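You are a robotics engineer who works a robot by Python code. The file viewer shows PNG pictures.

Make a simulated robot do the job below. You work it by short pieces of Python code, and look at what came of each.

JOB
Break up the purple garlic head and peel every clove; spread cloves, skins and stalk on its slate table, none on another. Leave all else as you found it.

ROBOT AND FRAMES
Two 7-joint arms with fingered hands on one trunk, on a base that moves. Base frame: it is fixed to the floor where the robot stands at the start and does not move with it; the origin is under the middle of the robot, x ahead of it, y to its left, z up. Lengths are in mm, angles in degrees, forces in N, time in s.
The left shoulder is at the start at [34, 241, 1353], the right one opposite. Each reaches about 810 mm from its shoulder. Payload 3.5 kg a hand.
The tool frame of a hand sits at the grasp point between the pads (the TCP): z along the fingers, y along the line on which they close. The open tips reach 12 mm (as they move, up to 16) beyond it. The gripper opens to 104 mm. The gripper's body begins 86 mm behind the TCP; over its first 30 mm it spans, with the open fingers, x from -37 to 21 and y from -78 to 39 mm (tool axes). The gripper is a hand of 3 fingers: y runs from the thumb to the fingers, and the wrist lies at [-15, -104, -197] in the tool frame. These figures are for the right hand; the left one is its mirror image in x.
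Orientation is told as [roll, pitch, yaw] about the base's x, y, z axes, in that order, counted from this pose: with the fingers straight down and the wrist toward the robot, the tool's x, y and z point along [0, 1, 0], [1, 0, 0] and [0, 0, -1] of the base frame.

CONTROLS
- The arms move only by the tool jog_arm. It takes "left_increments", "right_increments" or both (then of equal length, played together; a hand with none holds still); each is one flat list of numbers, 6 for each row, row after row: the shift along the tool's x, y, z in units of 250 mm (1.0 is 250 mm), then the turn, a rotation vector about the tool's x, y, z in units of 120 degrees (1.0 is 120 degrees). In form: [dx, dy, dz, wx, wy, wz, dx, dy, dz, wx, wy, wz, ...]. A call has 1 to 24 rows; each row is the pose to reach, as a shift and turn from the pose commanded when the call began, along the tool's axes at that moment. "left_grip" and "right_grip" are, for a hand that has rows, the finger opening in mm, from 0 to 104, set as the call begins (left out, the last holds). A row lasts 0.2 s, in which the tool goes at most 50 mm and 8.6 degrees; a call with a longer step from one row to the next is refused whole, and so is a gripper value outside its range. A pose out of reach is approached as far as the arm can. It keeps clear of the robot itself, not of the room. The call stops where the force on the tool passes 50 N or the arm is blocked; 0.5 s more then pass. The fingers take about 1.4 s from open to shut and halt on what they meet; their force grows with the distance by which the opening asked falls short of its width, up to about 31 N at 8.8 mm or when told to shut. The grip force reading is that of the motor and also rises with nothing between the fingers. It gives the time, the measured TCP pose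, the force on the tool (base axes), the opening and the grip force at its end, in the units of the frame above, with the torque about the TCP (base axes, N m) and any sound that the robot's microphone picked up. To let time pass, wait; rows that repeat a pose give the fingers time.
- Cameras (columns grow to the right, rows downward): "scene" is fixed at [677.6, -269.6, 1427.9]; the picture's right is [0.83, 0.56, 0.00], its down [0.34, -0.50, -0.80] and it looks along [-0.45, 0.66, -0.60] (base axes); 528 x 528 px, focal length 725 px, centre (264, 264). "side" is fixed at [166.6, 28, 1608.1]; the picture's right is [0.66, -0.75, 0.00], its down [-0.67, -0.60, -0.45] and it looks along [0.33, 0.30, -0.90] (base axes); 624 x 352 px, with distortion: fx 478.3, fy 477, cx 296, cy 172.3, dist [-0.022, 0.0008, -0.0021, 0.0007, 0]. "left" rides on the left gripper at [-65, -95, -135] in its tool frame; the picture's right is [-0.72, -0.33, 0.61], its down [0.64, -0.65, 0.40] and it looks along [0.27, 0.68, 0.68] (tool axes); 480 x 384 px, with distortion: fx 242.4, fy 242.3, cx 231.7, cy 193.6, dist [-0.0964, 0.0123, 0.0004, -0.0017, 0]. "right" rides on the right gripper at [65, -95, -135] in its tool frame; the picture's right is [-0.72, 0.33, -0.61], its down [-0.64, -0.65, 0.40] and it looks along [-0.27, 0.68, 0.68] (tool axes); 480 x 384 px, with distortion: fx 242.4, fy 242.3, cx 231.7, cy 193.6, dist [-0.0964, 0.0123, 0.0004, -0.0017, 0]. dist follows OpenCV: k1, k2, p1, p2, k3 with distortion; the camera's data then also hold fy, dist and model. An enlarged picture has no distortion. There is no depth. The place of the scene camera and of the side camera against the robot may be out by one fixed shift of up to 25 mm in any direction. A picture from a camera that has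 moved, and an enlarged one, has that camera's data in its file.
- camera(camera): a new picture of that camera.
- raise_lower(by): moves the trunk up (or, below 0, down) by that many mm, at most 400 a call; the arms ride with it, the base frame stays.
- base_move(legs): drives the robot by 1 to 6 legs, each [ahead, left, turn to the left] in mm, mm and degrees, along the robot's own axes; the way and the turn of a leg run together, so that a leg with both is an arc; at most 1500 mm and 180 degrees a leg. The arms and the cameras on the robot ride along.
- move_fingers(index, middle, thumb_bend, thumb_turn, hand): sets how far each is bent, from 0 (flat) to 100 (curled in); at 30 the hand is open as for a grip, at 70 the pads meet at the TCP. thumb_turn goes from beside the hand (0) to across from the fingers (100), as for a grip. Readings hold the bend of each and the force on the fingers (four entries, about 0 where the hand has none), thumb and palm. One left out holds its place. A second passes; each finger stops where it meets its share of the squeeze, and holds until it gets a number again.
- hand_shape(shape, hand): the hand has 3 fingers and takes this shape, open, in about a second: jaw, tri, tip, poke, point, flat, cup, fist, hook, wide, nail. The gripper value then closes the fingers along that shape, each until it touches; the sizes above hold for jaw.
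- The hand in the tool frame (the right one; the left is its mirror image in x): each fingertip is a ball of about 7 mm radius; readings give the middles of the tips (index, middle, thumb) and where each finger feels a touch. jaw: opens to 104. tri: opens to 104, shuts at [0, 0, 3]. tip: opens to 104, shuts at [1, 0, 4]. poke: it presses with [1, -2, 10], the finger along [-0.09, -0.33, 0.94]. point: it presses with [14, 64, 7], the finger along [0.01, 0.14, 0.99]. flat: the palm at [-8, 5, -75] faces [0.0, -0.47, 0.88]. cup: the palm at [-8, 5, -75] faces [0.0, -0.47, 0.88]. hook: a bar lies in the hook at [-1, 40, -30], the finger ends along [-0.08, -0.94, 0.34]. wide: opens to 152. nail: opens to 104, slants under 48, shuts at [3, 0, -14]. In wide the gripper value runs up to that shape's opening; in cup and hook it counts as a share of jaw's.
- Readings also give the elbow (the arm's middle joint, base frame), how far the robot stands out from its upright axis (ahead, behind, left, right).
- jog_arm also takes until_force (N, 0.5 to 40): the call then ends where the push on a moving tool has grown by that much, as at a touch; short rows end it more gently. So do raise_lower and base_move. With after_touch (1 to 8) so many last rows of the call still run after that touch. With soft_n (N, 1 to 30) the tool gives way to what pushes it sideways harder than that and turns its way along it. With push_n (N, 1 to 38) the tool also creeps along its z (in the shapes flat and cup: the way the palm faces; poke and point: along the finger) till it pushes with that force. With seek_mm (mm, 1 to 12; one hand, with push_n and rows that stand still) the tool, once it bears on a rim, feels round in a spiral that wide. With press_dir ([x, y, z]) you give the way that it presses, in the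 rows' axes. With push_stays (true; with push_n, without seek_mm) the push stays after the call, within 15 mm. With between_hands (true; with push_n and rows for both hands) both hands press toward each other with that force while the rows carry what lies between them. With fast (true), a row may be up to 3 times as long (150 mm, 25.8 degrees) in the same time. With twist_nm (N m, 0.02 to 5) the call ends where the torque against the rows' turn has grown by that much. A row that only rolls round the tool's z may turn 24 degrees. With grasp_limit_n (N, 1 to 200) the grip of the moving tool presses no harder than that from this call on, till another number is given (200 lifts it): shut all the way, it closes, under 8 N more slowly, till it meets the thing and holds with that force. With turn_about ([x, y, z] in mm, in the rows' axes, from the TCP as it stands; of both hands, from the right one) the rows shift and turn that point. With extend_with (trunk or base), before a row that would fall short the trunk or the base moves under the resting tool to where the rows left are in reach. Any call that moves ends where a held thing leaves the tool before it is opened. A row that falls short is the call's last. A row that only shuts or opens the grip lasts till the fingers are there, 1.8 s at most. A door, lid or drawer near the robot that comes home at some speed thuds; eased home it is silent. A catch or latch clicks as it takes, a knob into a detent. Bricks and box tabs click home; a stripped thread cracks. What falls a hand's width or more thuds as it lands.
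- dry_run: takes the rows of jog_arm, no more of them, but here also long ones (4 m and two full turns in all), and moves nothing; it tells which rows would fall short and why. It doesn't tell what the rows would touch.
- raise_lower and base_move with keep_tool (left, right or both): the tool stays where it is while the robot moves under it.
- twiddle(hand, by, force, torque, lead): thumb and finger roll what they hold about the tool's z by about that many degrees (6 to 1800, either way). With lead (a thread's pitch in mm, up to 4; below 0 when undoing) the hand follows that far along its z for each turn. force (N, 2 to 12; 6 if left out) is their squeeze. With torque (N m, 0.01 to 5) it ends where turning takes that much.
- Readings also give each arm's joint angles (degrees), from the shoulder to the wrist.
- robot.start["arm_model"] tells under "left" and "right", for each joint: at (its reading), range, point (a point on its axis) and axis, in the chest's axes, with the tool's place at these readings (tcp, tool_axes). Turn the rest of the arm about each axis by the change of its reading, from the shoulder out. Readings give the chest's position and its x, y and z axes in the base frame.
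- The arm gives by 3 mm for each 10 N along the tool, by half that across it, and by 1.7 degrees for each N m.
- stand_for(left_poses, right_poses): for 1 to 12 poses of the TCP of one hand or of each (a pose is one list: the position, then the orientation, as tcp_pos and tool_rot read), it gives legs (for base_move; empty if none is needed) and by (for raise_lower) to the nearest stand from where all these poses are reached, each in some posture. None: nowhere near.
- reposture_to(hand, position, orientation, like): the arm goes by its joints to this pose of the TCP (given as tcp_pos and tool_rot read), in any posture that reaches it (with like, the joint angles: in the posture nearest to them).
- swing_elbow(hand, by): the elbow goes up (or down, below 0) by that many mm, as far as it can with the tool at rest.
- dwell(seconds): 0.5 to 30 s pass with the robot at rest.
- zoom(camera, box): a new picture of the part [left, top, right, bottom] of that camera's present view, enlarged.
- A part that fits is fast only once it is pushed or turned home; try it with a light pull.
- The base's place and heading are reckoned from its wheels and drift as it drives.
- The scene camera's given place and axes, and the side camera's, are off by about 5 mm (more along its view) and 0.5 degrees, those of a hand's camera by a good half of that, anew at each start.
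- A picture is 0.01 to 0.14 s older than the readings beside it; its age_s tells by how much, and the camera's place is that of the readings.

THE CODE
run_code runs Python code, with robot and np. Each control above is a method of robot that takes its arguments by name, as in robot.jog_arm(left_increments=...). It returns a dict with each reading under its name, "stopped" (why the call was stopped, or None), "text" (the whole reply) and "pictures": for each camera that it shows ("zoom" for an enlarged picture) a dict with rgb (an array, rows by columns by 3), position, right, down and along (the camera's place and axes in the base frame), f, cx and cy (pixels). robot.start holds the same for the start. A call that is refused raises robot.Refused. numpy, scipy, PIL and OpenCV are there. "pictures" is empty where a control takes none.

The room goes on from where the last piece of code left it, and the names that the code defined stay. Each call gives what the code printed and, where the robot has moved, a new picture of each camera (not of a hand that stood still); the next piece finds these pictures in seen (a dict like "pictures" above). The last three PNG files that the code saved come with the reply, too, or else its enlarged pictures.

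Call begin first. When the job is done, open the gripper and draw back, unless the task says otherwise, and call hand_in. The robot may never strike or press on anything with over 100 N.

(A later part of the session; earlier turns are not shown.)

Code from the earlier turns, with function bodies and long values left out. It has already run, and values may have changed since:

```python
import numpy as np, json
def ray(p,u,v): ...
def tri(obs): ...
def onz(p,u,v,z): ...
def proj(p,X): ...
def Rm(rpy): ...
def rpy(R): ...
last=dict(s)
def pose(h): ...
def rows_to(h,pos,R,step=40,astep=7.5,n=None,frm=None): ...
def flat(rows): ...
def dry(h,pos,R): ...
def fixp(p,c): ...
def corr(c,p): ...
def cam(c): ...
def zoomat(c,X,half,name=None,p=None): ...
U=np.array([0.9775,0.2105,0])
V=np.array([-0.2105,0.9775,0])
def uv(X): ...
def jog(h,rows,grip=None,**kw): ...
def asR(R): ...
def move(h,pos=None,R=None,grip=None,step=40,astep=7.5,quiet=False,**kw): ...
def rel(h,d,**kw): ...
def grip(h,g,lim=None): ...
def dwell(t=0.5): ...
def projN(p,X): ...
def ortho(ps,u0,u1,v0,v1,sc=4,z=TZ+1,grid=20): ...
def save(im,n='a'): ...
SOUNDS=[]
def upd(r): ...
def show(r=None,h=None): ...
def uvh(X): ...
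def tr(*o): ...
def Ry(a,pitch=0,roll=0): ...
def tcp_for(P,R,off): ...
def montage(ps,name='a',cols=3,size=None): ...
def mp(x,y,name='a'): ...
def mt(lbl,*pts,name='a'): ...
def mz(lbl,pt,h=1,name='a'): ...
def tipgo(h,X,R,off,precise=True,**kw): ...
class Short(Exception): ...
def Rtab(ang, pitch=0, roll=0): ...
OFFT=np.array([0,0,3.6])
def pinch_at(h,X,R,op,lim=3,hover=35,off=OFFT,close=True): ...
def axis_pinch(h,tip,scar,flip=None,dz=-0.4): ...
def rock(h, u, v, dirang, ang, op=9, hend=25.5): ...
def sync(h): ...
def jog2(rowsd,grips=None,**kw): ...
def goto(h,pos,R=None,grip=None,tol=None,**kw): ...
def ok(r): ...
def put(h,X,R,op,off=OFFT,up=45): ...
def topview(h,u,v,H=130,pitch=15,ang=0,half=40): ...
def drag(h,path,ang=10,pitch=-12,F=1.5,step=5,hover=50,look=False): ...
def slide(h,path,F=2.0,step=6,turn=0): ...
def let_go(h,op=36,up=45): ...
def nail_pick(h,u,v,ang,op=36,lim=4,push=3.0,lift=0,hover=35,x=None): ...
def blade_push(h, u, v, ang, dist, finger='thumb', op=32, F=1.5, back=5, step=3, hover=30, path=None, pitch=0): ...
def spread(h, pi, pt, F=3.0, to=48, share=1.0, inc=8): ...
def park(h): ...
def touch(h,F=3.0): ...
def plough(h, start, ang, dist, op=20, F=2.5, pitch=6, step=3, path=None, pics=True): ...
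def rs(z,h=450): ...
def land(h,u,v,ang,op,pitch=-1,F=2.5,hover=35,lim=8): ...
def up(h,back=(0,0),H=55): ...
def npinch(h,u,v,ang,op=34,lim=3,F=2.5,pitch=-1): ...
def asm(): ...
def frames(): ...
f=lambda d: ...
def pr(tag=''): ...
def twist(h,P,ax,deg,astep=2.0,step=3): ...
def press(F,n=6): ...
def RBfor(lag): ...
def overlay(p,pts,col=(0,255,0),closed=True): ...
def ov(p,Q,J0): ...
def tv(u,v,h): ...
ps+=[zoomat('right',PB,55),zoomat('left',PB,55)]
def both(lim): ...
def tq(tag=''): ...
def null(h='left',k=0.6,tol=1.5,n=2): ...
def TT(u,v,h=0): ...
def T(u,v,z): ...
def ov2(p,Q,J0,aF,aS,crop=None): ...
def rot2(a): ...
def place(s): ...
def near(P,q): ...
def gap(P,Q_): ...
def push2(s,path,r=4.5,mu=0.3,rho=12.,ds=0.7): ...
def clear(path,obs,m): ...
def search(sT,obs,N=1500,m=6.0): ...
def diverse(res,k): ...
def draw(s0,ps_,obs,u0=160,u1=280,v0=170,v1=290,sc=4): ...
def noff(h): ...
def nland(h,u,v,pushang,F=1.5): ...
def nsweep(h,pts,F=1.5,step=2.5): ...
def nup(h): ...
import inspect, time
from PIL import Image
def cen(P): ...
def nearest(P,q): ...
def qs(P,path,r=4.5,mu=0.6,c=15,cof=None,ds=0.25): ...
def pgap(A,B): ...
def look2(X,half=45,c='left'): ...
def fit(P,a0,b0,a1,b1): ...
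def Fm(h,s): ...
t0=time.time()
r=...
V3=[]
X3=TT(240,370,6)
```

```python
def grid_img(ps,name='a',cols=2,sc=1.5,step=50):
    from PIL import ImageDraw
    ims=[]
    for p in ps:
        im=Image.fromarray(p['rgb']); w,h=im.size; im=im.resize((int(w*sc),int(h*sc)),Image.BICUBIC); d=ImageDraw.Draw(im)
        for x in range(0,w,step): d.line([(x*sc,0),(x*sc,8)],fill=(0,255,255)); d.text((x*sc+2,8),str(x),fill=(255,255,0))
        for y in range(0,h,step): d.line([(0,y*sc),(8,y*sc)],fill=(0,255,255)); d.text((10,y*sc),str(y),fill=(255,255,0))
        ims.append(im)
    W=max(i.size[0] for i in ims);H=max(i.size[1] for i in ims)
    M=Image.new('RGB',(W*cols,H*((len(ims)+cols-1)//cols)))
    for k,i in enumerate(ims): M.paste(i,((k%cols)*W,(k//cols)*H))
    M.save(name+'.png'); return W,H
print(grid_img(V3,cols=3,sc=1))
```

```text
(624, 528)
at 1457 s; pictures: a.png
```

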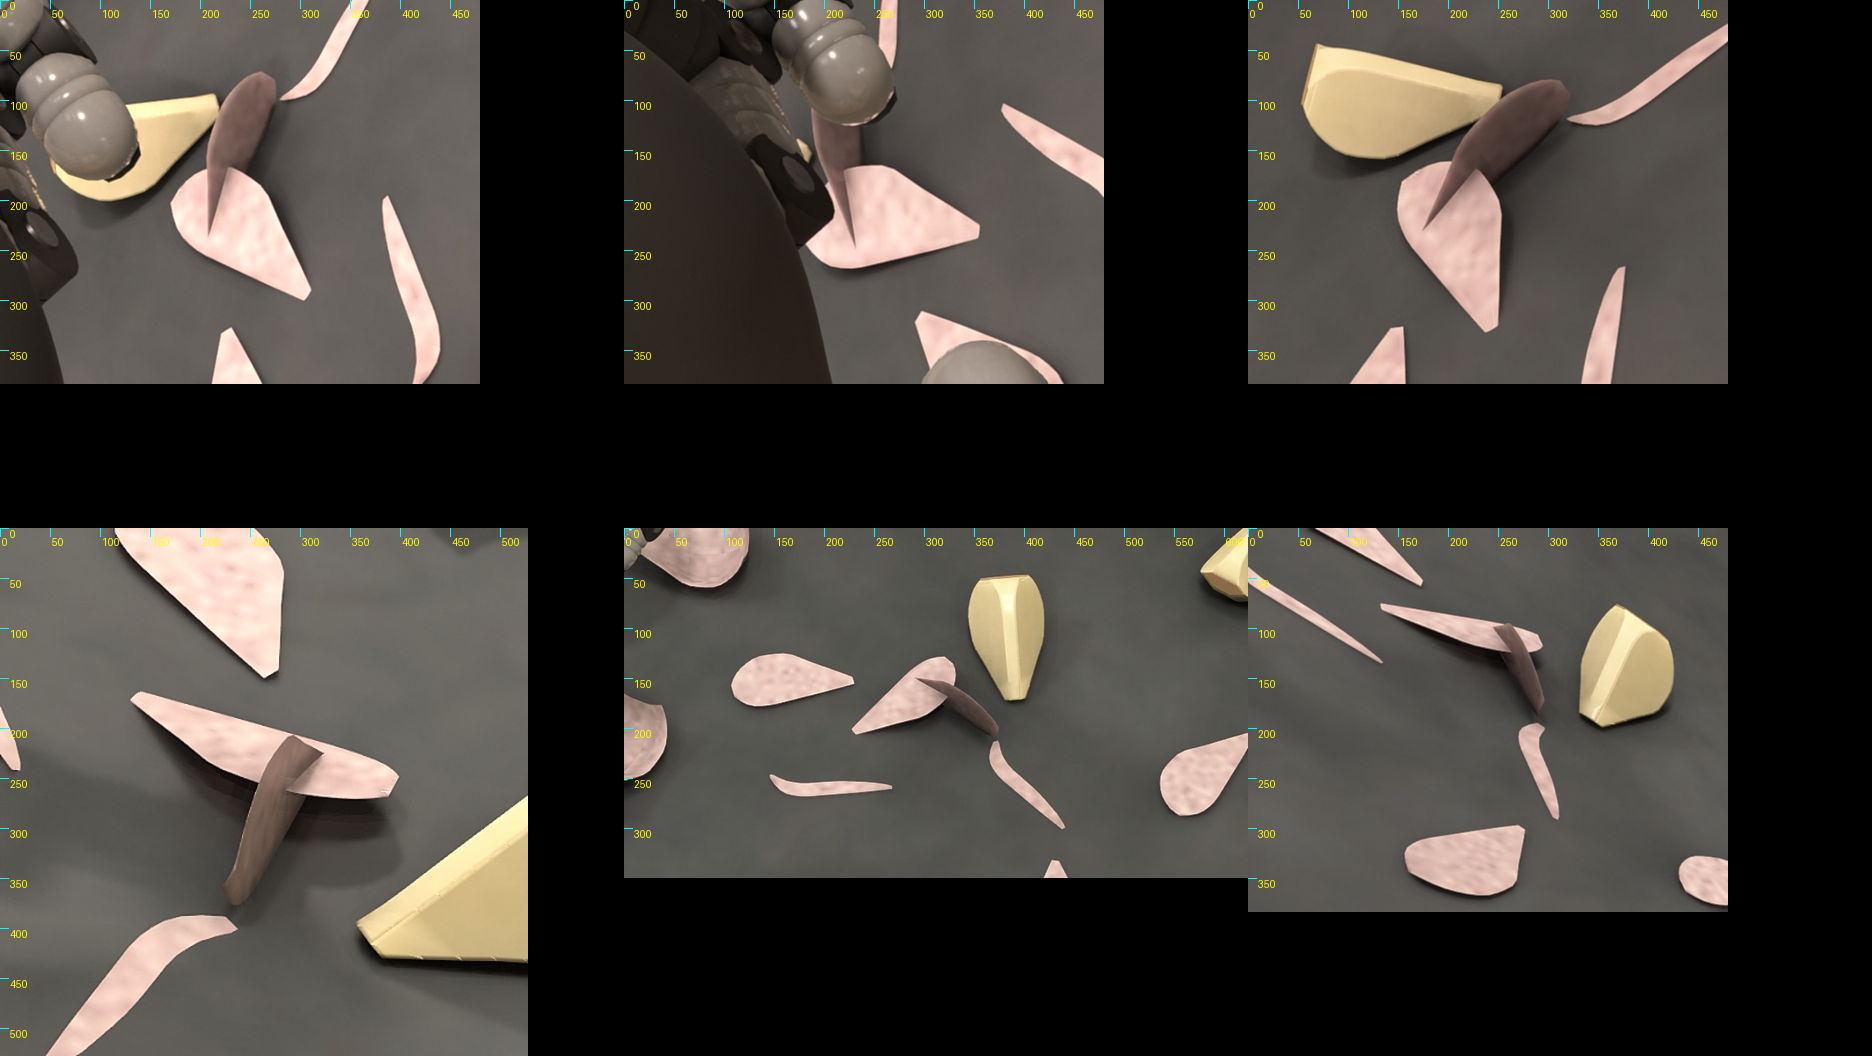

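```python
def ray_(p,x,y):
    d=np.array(p['along'])+np.array(p['right'])*(x-p['cx'])/p['f']+np.array(p['down'])*(y-p['cy'])/p['f']
    return np.array(p['position'],float),d/np.linalg.norm(d)
def tri_(obs):
    A=np.zeros((3,3));b=np.zeros(3)
    for p,x,y in obs:
        o_,d=ray_(p,x,y);M=np.eye(3)-np.outer(d,d);A+=M;b+=M@o_
    X=np.linalg.solve(A,b)
    return X,[round(float(np.linalg.norm(np.cross(X-ray_(p,x,y)[0],ray_(p,x,y)[1]))),1) for p,x,y in obs]
K={'Atip':[(0,308,294),(1,355,230),(2,243,329),(3,135,168),(4,230,203),(5,134,78)],
'outer':[(0,209,237),(1,232,247),(2,176,230),(3,322,226),(4,293,150)],
'inner':[(0,230,169),(1,219,169),(2,229,169),(3,287,262),(4,323,169)],
'Abase':[(0,172,195),(2,153,185),(3,393,257),(5,293,118)],
'Bbase':[(0,270,77),(2,317,88),(3,230,365),(4,374,202),(5,295,174)]}
KP={}
for k,ob in K.items():
    X,e=tri_([(V3[i],x,y) for i,x,y in ob]); KP[k]=X; print(k,uvh(X).round(1),e)
```

```text
Atip [214.9 394.    0.4] [1.1, 1.0, 0.6, 0.8, 1.3, 0.7]
outer [247.  383.7   5.6] [1.2, 0.8, 0.4, 1.0, 0.8]
inner [242.2 365.6  11.1] [1.4, 1.2, 0.3, 1.6, 0.9]
Abase [260.3 375.7   7.9] [2.0, 2.2, 1.3, 1.7]
Bbase [238.  339.   10.8] [1.9, 0.1, 1.5, 1.5, 1.3]
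at 1457 s; pictures: none, as the robot has not moved
```

```python
upd(robot.hand_shape(shape='tip',hand='left'))
grip('left',12)
R3=Rtab(-11,-5)
X=TT(239.5,353,12.5)
goto('left',tcp_for(X+[0,0,70],R3,OFFT),R3)
goto('left',tcp_for(X+[0,0,28],R3,OFFT),R3)
show(h='left')
ps=[zoomat('left',X,40),zoomat('scene',X,40)]
grid_img(ps,sc=1.4)
```

```text
resync left [539.99 370.47 946.09] [437.2 458.6 958.9]
resync left [539.99 370.47 946.09] [444.8 452.8 956.3]
left uvz [163.4 453.5  96.3] rot [-1.2, -1.2, -1.1] F [0.3, -0.9, -0.5] open 13.0 gf 0.0 ff [0.0, 0.0, 0.0, 0.1, 0.1, 0.0] tips [[-1.0, 13.1, 3.8], [9.4, -3.9, -46.6], [-0.1, -14.0, 2.9]]
Traceback (most recent call last):
  File "code204", line 5, in <module>
    goto('left',tcp_for(X+[0,0,70],R3,OFFT),R3)
    ~~~~^^^^^^^^^^^^^^^^^^^^^^^^^^^^^^^^^^^^^^^
  File "code66", line 25, in goto
    if r['stopped'] or e>4: show(h=h);raise Short(f'{h} off by {e:.1f} {r["stopped"]}')
                                      ^^^^^^^^^^^^^^^^^^^^^^^^^^^^^^^^^^^^^^^^^^^^^^^^^
Short: left off by 126.3 None
at 1461 s; pictures: scene, left, side
```

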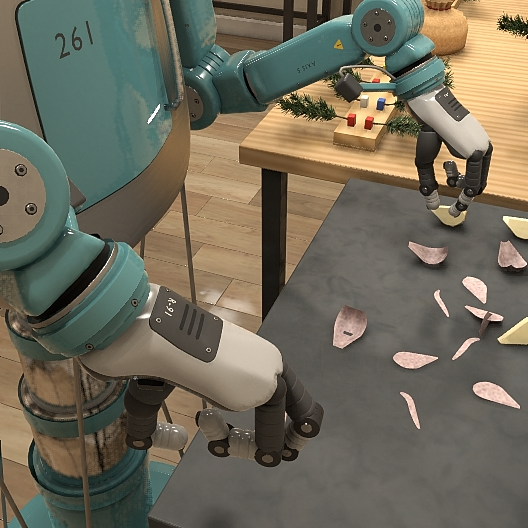

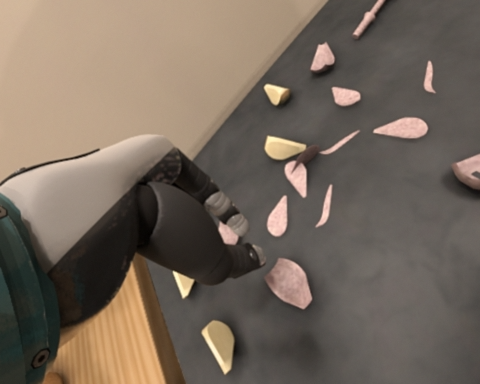

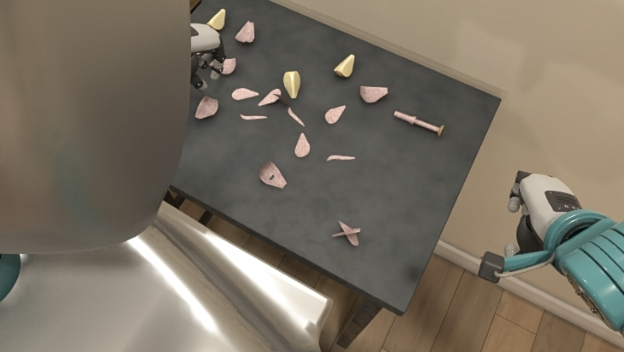

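```python
print(last.get('left_joint angles'), last.get('left_elbow'))
print(dry('left',tcp_for(X+[0,0,70],R3,OFFT),R3))
print(dry('right',tcp_for(X+[0,0,70],R3,OFFT),R3))
print(dry('right',tcp_for(X,R3,OFFT),R3))
print([ (j['at'],j['range']) for j in robot.start['arm_model']['left']['joints']] if 'joints' in robot.start['arm_model']['left'] else robot.start['arm_model']['left'])
```

```text
[2.5, 7.8, 1.8, 121.8, -163.8, 83.9, 172.2] [89.8, 433.3, 1030.5]
left hand would fall short: row 1, 2, 3, 4 (row 1: joint 5, 7 at its end (1 is at the shoulder); short by 22.0 mm and 1.0 degrees; another posture of the arm reaches the last pose; with extend_with the robot looks for a place from which the rows are in reach)
left fingertips at the last pose, as now bent (base frame): [[554.0, 373.0, 944.0], [533.0, 383.0, 993.0], [527.0, 374.0, 942.0]]
every row is in reach
right fingertips at the last pose, as now bent (base frame): [[566.0, 371.0, 964.0], [532.0, 361.0, 994.0], [509.0, 370.0, 960.0]]
right hand would fall short: row 12 (row 12: the arm is stretched; short by 9.0 mm and 1.0 degrees; the last pose is in reach with the trunk moved by -100.0 mm; with extend_with the robot looks for a place from which the rows are in reach)
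right fingertips at the last pose, as now bent (base frame): [[566.0, 372.0, 894.0], [532.0, 361.0, 924.0], [509.0, 370.0, 890.0]]
{'at': [-9.5, 42.8, 10.33, 143.79, 35.12, -90.02, 28.06], 'range': [[-66.0, 170.0], [-23.0, 147.0], [-147.0, 147.0], [2.0, 144.0], [-164.0, 164.0], [-115.0, 115.0], [-172.0, 172.0]], 'point': [[20.0, 173.5, 0.0], [20.0, 240.5, 0.0], [9.0, 302.0, -65.5], [11.9, 449.2, -219.5], [93.6, 421.9, -182.9], [222.9, 332.8, -77.1], [257.7, 332.8, -119.7]], 'axis': [[0.0, -1.0, 0.0], [0.9863, 0.0, -0.1651], [0.1212, -0.6794, 0.7237], [0.0665, -0.7218, -0.6889], [-0.6828, 0.4705, -0.559], [-0.3641, -0.8824, -0.2979], [-0.6332, 0.0, 0.774]], 'slides': [False, False, False, False, False, False, False], 'tcp': [335.1, 317.7, -270.0], 'tool_axes': [[0.0, 1.0, 0.0], [0.9992, 0.0, 0.0399], [0.0399, 0.0, -0.9992]]}
at 1461 s; pictures: scene, side
```

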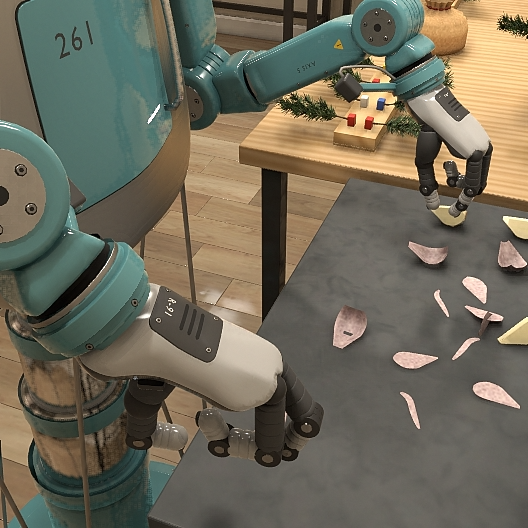

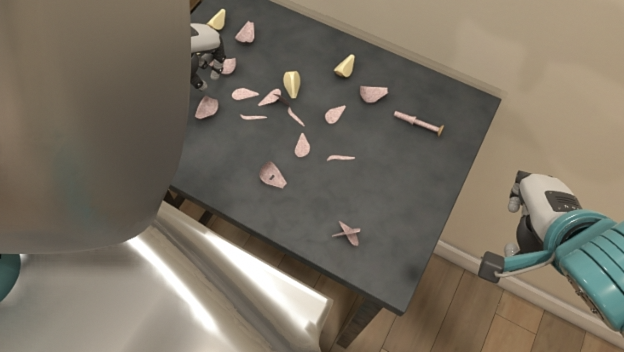

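```python
sync('left') if sync.__code__.co_argcount else sync()
Rz=Rtab(-35)
goto('left',TT(150,450,170),Rz)
goto('left',TT(130,400,260),Rz)
print(last.get('left_joint angles'), last.get('left_elbow'))
try:
    r=robot.reposture_to(hand='left',position=list(last['left_tcp_pos']),orientation=list(last['left_tool_rot']),like=[0,43,5,125,30,-75,0]); upd(r)
    print(r['stopped'],r['left_joint angles'],r['left_elbow'])
except robot.Refused as e: print('refused',e)
sync('left') if sync.__code__.co_argcount else sync()
show(h='left')
```

```text
resync left [ 423.38  393.37 1120.  ] [ 426.5  407.1 1097.1]
resync left [ 423.38  393.37 1120.  ] [ 426.5  404.  1098.2]
left uvz [135.3 409.7 238.2] rot [0.1, 0.0, -22.9] F [0.0, -0.5, 0.8] open 13.0 gf 0.1 ff [0.0, 0.1, 0.1, 0.0, 0.0, 0.1] tips [[-1.0, 13.1, 3.8], [9.4, -3.9, -46.6], [-0.1, -14.0, 2.9]]
Traceback (most recent call last):
  File "code206", line 4, in <module>
    goto('left',TT(130,400,260),Rz)
    ~~~~^^^^^^^^^^^^^^^^^^^^^^^^^^^
  File "code66", line 25, in goto
    if r['stopped'] or e>4: show(h=h);raise Short(f'{h} off by {e:.1f} {r["stopped"]}')
                                      ^^^^^^^^^^^^^^^^^^^^^^^^^^^^^^^^^^^^^^^^^^^^^^^^^
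Short: left off by 24.5 None
at 1465 s; pictures: scene, left, side
```

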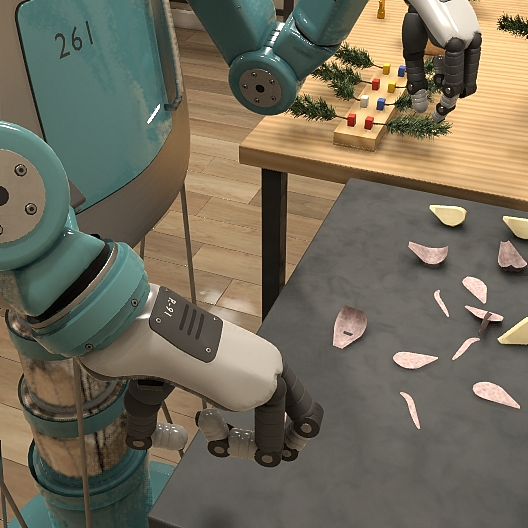

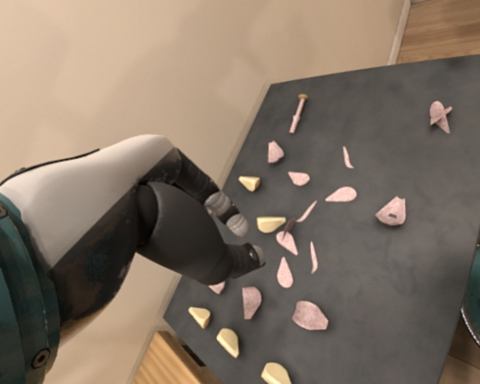

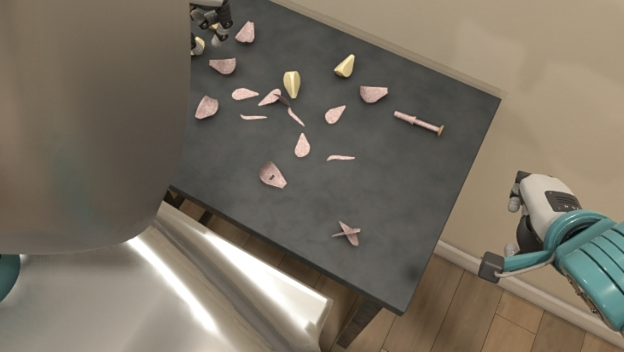

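```python
print(last.get('left_joint angles'), last.get('left_elbow'))
try:
    r=robot.reposture_to(hand='left',position=list(TT(150,420,220)),orientation=list(last['left_tool_rot']),like=[0,43,5,125,30,-75,0]); upd(r)
    print(r['stopped'],r['left_joint angles'],r['left_elbow'],r.get('sound'))
except robot.Refused as e: print('refused',e)
sync('left') if sync.__code__.co_argcount else sync()
show(h='left'); print(SOUNDS[-3:])
```

```text
[22.4, 12.3, -2.0, 134.6, -144.8, 115.0, 173.0] [182.4, 474.8, 1057.4]
None [25.3, 38.0, -17.0, 130.5, 49.6, -92.3, 10.0] [149.3, 586.1, 1115.9] None
left uvz [149.  421.2 222.1] rot [-0.1, 0.1, -22.9] F [0.2, 0.9, 0.1] open 13.0 gf 0.0 ff [0.0, 0.0, 0.1, 0.0, 0.0, 0.0] tips [[-1.0, 13.1, 3.8], [9.4, -3.9, -46.6], [-0.1, -14.0, 2.9]]
[(434.7, 'heard: snap'), (531.0, 'heard: pop'), (578.7, 'heard: pop')]
at 1470 s; pictures: scene, left, side
```

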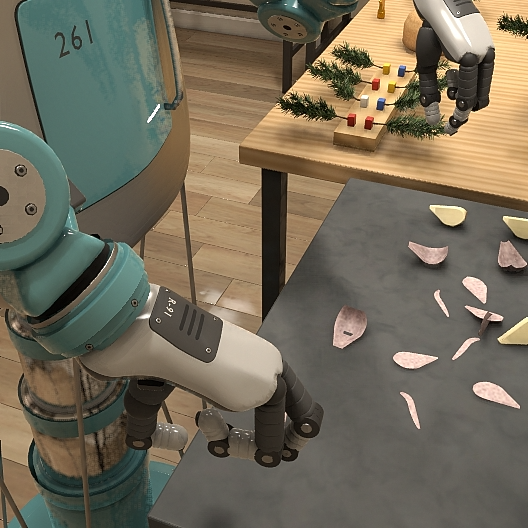

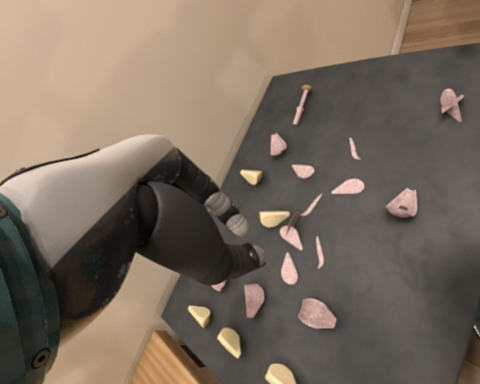

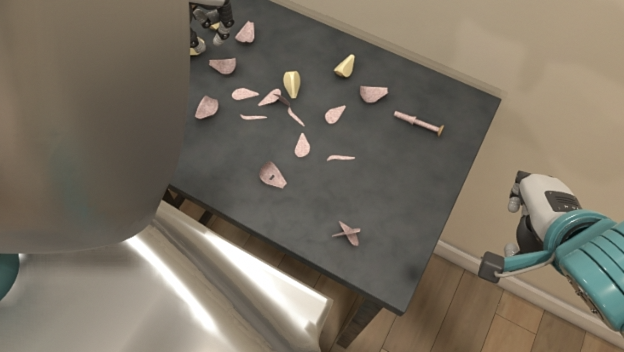

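```python
goto('left',tcp_for(X+[0,0,70],R3,OFFT),R3)
goto('left',tcp_for(X+[0,0,24],R3,OFFT),R3)
show(h='left')
ps=[zoomat('left',X+[0,0,8],40),zoomat('scene',X+[0,0,8],40)]
grid_img(ps,sc=1.4)
```

```text
left uvz [238.1 351.4  37.2] rot [0.3, -5.1, 1.3] F [0.0, -0.1, 0.4] open 13.0 gf 0.0 ff [0.0, 0.0, 0.0, 0.1, 0.0, 0.1] tips [[-1.0, 13.1, 3.8], [9.4, -3.9, -46.6], [-0.1, -14.0, 2.9]]
at 1472 s; pictures: scene, left, side, a.png
```

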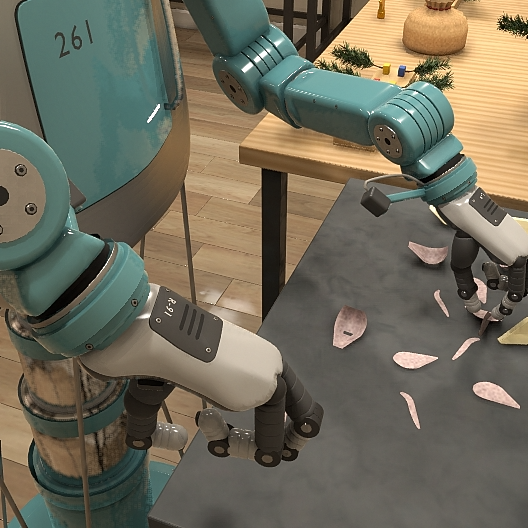

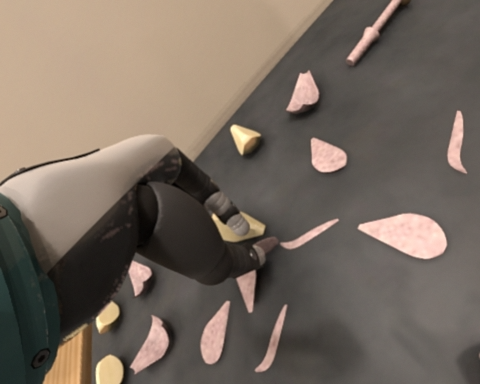

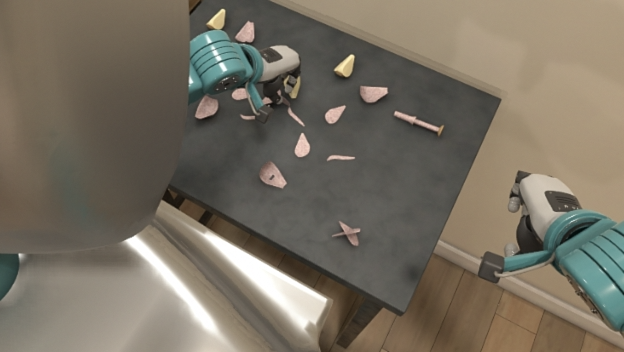

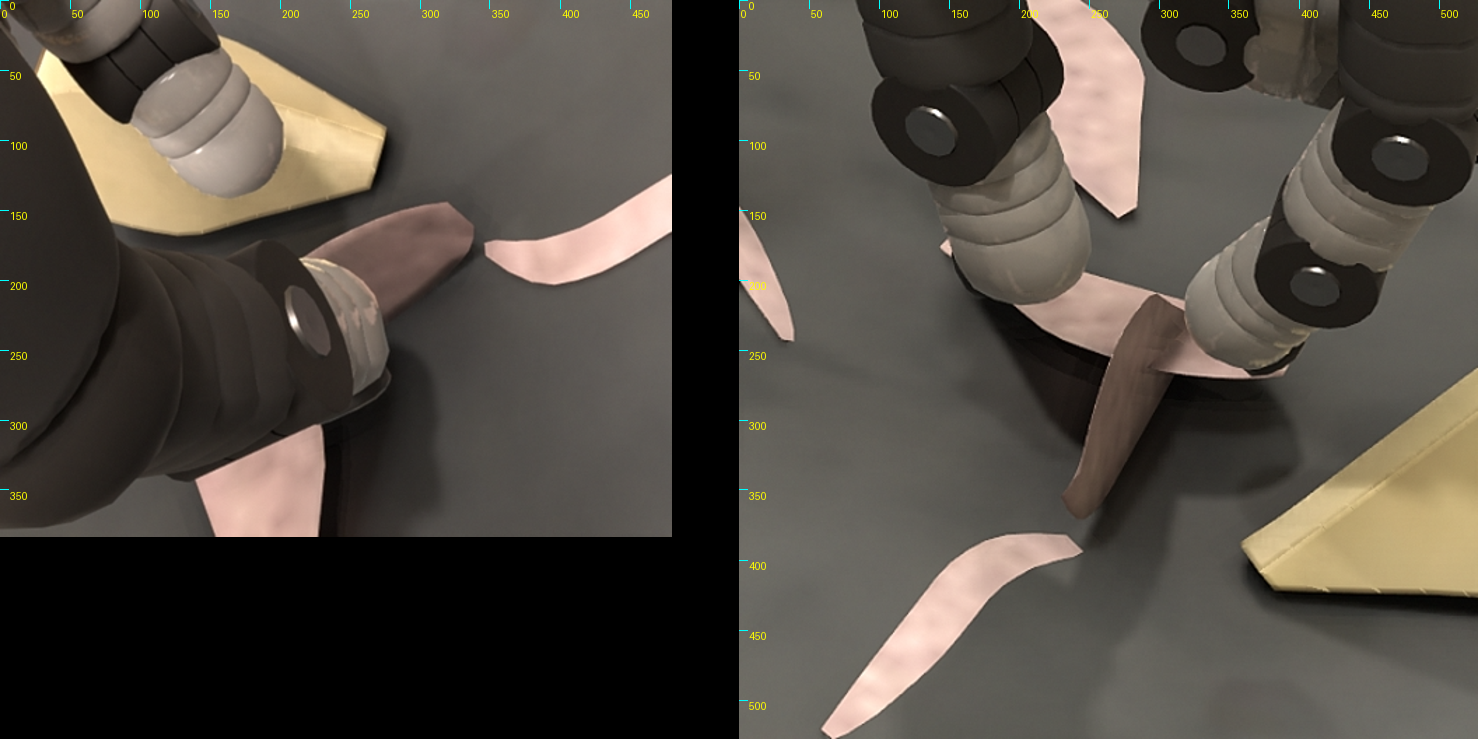

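```python
X=TT(239,353,12.5)
move('left',tcp_for(X,R3,OFFT),R3,step=4,until_force=2.5)
show(h='left')
ps=[zoomat('scene',X+[0,0,4],40)]
grip('left',0,5)
show(h='left'); print(last.get('left_touch'))
ps+=[zoomat('scene',X+[0,0,4],40)]
grid_img(ps,sc=1.2)
```

```text
left uvz [241.4 350.4  14.1] rot [-0.1, -5.6, 1.4] F [0.3, 0.6, 0.2] open 13.0 gf 0.0 ff [0.0, 0.0, 0.1, 0.0, 0.0, 0.0] tips [[-1.0, 13.1, 3.8], [9.4, -3.9, -46.6], [-0.1, -14.0, 2.9]]
left uvz [241.3 350.8  14.1] rot [-0.1, -5.6, 1.4] F [-0.9, -0.3, 0.6] open 0.2 gf 5.2 ff [5.0, 0.0, 0.0, 0.1, 5.0, 0.0] tips [[-0.8, 6.9, 4.2], [9.5, -4.1, -50.1], [0.5, -3.8, 3.9]]
[[-0.7, 2.1, 3.9], None, [-0.6, 1.1, 3.5]]
at 1475 s; pictures: scene, left, side, a.png
```

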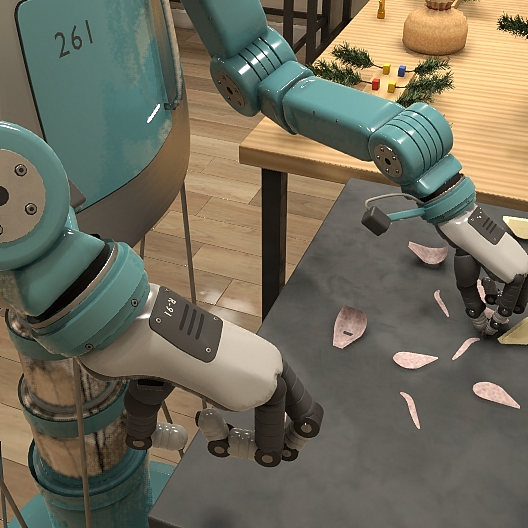

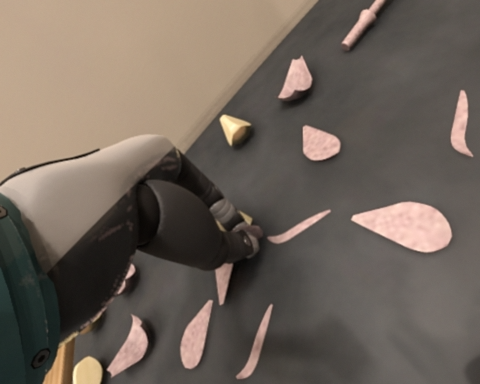

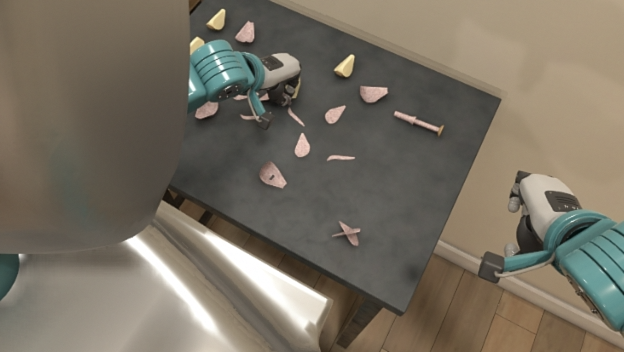

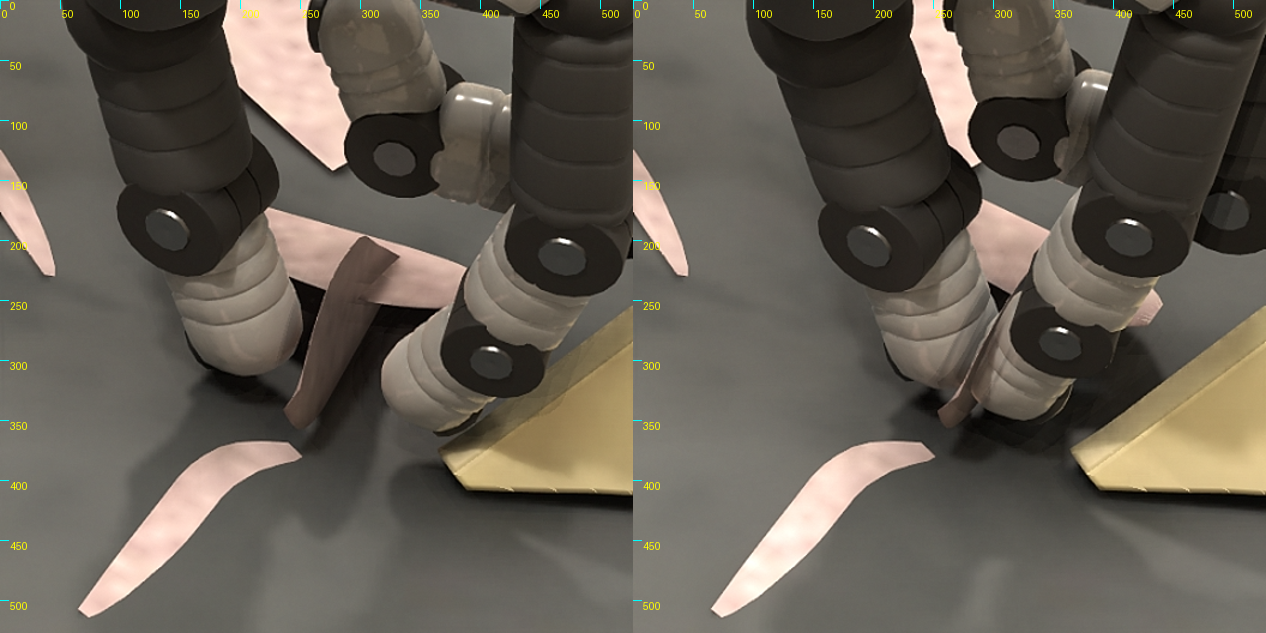

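```python
P0,R0=pose('left')
KT={k:R0.T@(v-P0) for k,v in KP.items()}
print({k:v.round(1) for k,v in KT.items()})
rel('left',[0,0,8]); rel('left',[0,0,50])
goto('left',TT(190,260,70),Rtab(-45))
goto('left',TT(170,170,70),Rtab(-75,20))
show(h='left'); print(last['left_joint angles'])
P1,R1=pose('left'); Xc=P1+R1@KT['inner']
ps=[zoomat(c,Xc,40) for c in ('left','right','scene','side')]
grid_img(ps,sc=1.2)
```

```text
{'Atip': array([ 37.5, -35.2,  10.3]), 'outer': array([33.4, -1.4,  8.4]), 'inner': array([14.7, -2.2,  2.8]), 'Abase': array([28. , 13.3,  7.5]), 'Bbase': array([-12.2,  -1.4,   3.2])}
left uvz [171.7 172.5  70.2] rot [-1.5, 16.1, -62.9] F [0.6, -0.2, 0.5] open 0.2 gf 4.9 ff [4.8, 0.1, 0.0, 0.0, 4.8, 0.1] tips [[-0.6, 6.0, 4.5], [9.3, -2.4, -56.6], [0.1, -3.7, 3.7]]
[46.4, -0.6, -55.9, 73.6, 43.4, -80.7, -19.8]
at 1479 s; pictures: scene, left, side, a.png
```

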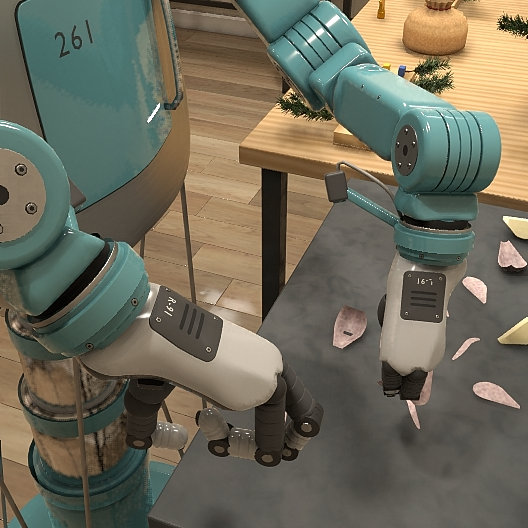

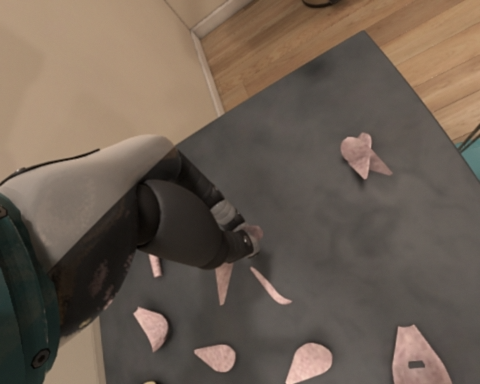

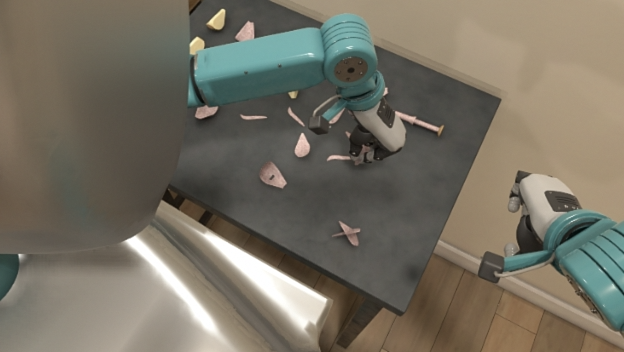

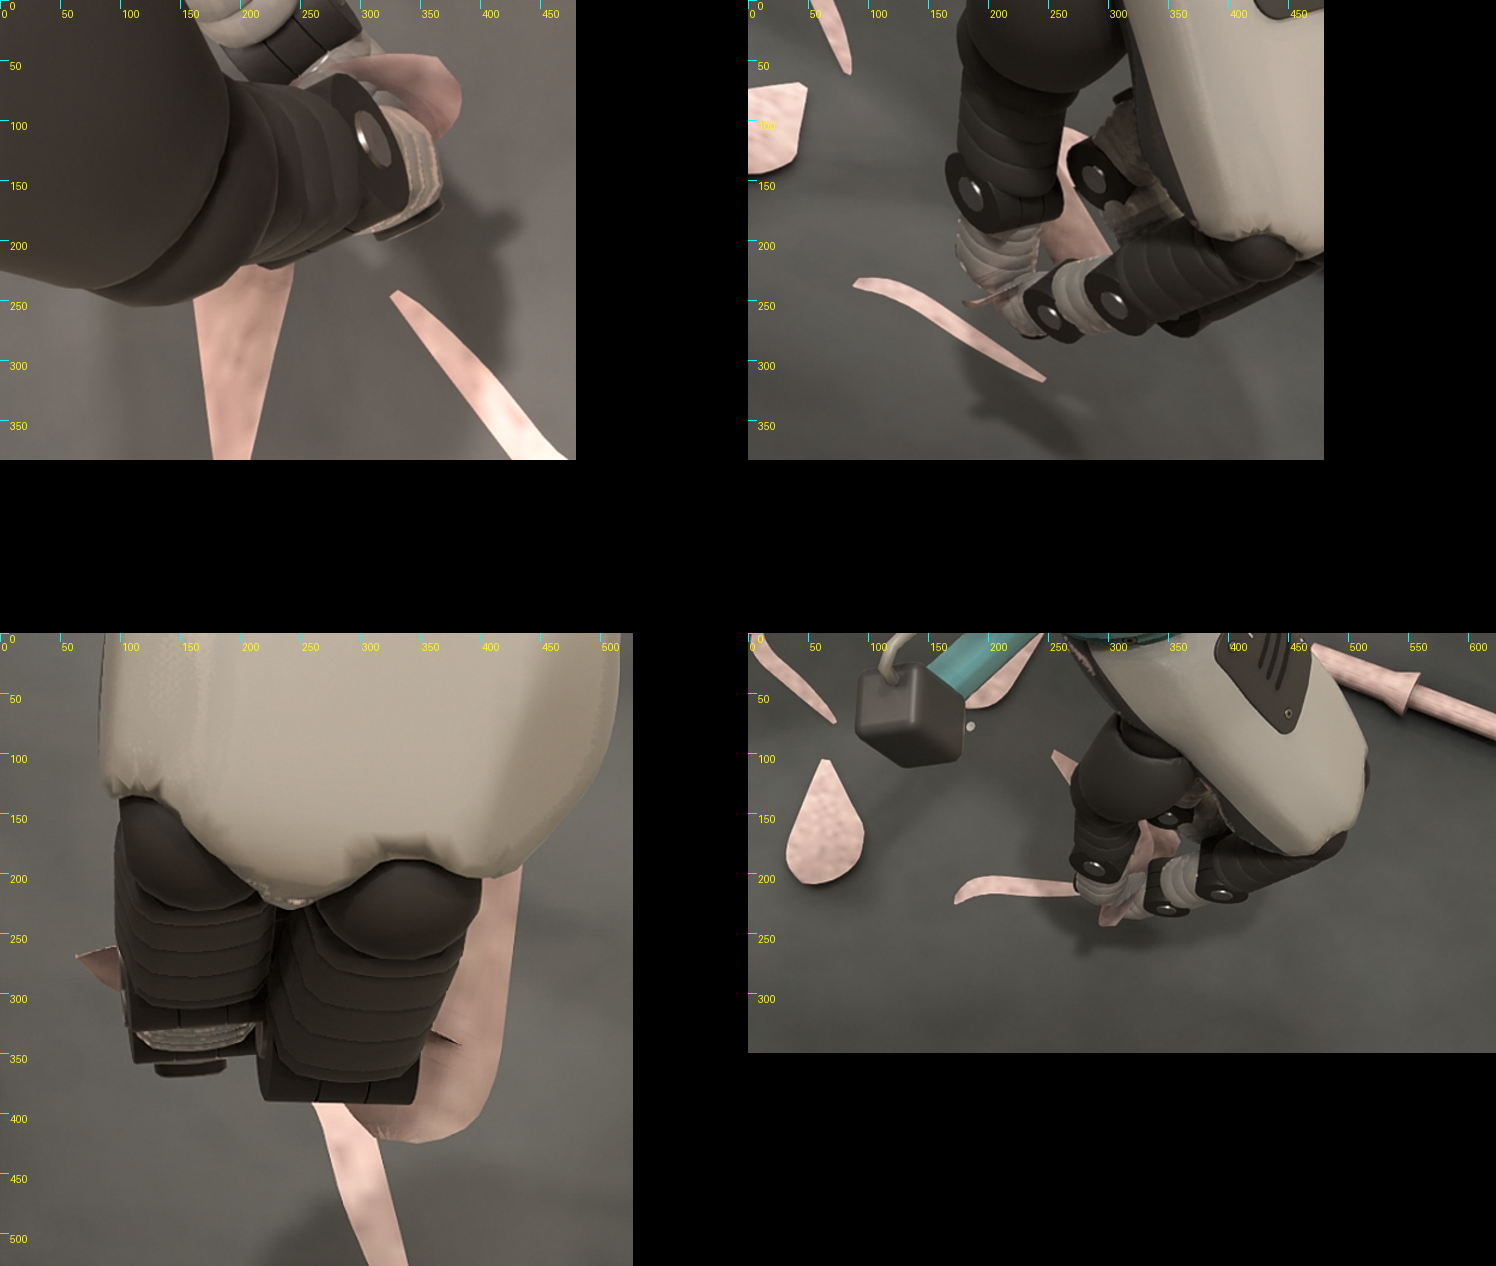

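```python
def dirv(a): return np.cos(np.radians(a))*U+np.sin(np.radians(a))*V
def Rside(yaw,roll=90):
    y=dirv(yaw); z=np.sin(np.radians(roll))*dirv(yaw+90)+np.cos(np.radians(roll))*np.array([0,0,-1.]); return np.c_[np.cross(y,z),y,z]
print(U,V, uvh(np.array(last['chest position'])))
import io,contextlib
def dtxt(h,P,R):
    s=io.StringIO()
    with contextlib.redirect_stdout(s): r=dry(h,P,R)
    t_=s.getvalue() or str(r)
    return t_.split('\n')[0][:200]
for (u_,v_) in ((130,350),(130,260),(130,200)):
    for yaw in (0,20):
        print(u_,v_,yaw,'R:',dtxt('right',TT(u_,v_,110),Rside(yaw)))
        print('      L:',dtxt('left',TT(u_,v_+8,135),Rtab(yaw-90,17)))
```

```text
[0.98 0.21 0.  ] [-0.21  0.98  0.  ] [-237.89  227.15  471.7 ]
130 350 0 R: every row is in reach
      L: every row is in reach
130 350 20 R: every row is in reach
      L: every row is in reach
130 260 0 R: every row is in reach
      L: every row is in reach
130 260 20 R: every row is in reach
      L: every row is in reach
130 200 0 R: every row is in reach
      L: every row is in reach
130 200 20 R: every row is in reach
      L: every row is in reach
at 1479 s; pictures: scene, side
```

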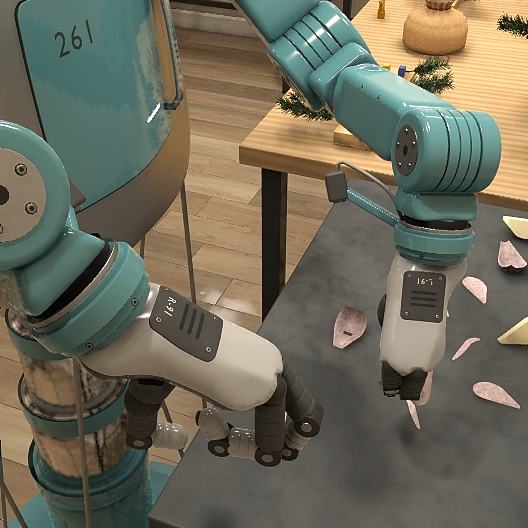

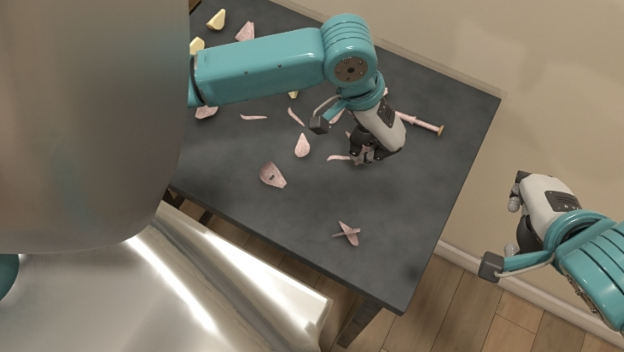

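```python
sync('left') if sync.__code__.co_argcount else sync()
Rp=Rtab(0,-5); Xp=TT(128,190,13.5)
print(dtxt('left',tcp_for(Xp,Rp,OFFT),Rp)); print(dtxt('right',tcp_for(Xp,Rp,OFFT),Rp))
```

```text
every row is in reach
every row is in reach
at 1479 s; pictures: scene, side
```

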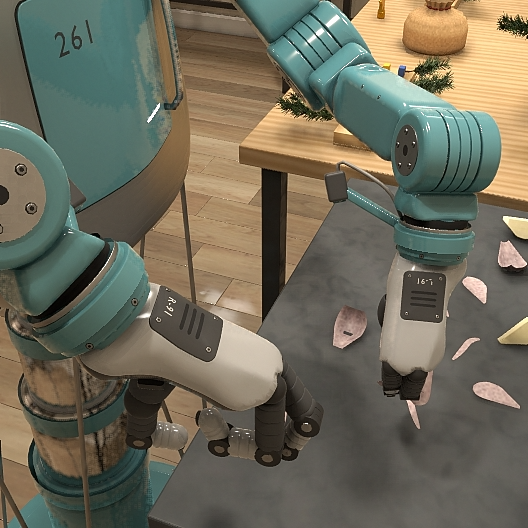

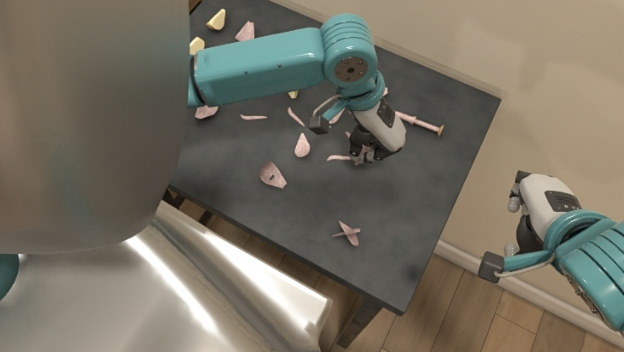

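```python
goto('left',tcp_for(Xp+[0,0,50],Rp,OFFT),Rp)
goto('left',tcp_for(Xp+[0,0,8],Rp,OFFT),Rp)
move('left',tcp_for(Xp+[0,0,-2],Rp,OFFT),Rp,step=2,until_force=1.0)
show(h='left'); Pd,Rd=pose('left')
grip('left',14)
rel('left',[0,0,10]); rel('left',[0,0,50])
V4=[zoomat('left',TT(125,205,6),40)]
goto('left',TT(130,330,130),Rtab(-55))
V4.append(zoomat('left',TT(125,205,6),40))
V4+=[zoomat('right',TT(125,205,6),40),zoomat('side',TT(125,205,6),40)]
for k,v in KT.items(): print(k,uvh(Pd+Rd@v).round(1))
grid_img(V4,sc=1.2)
```

```text
resync left [464.98 187.53 885.04] [458.7 189.6 887.5]
STOP left stopped in row 5 (left hand): the force on the tool changed by as much as was asked; the commanded pose now li
left uvz [127.8 189.   15.8] rot [-0.2, -5.1, 12.2] F [0.3, 0.1, 0.6] open 0.2 gf 4.3 ff [5.1, 0.0, 0.0, 0.1, 5.2, 0.0] tips [[-0.6, 6.0, 4.5], [9.3, -2.4, -56.6], [0.1, -3.7, 3.7]]
resync left [438.11 324.94 990.  ] [450.7 326.4 988.7]
Atip [ 94.2 225.6  -1.1]
outer [127.2 222.3   7.1]
inner [125.8 203.6  12.5]
Abase [141.6 217.3  10.7]
Bbase [127.4 176.7  12.5]
at 1492 s; pictures: scene, left, side, a.png
```

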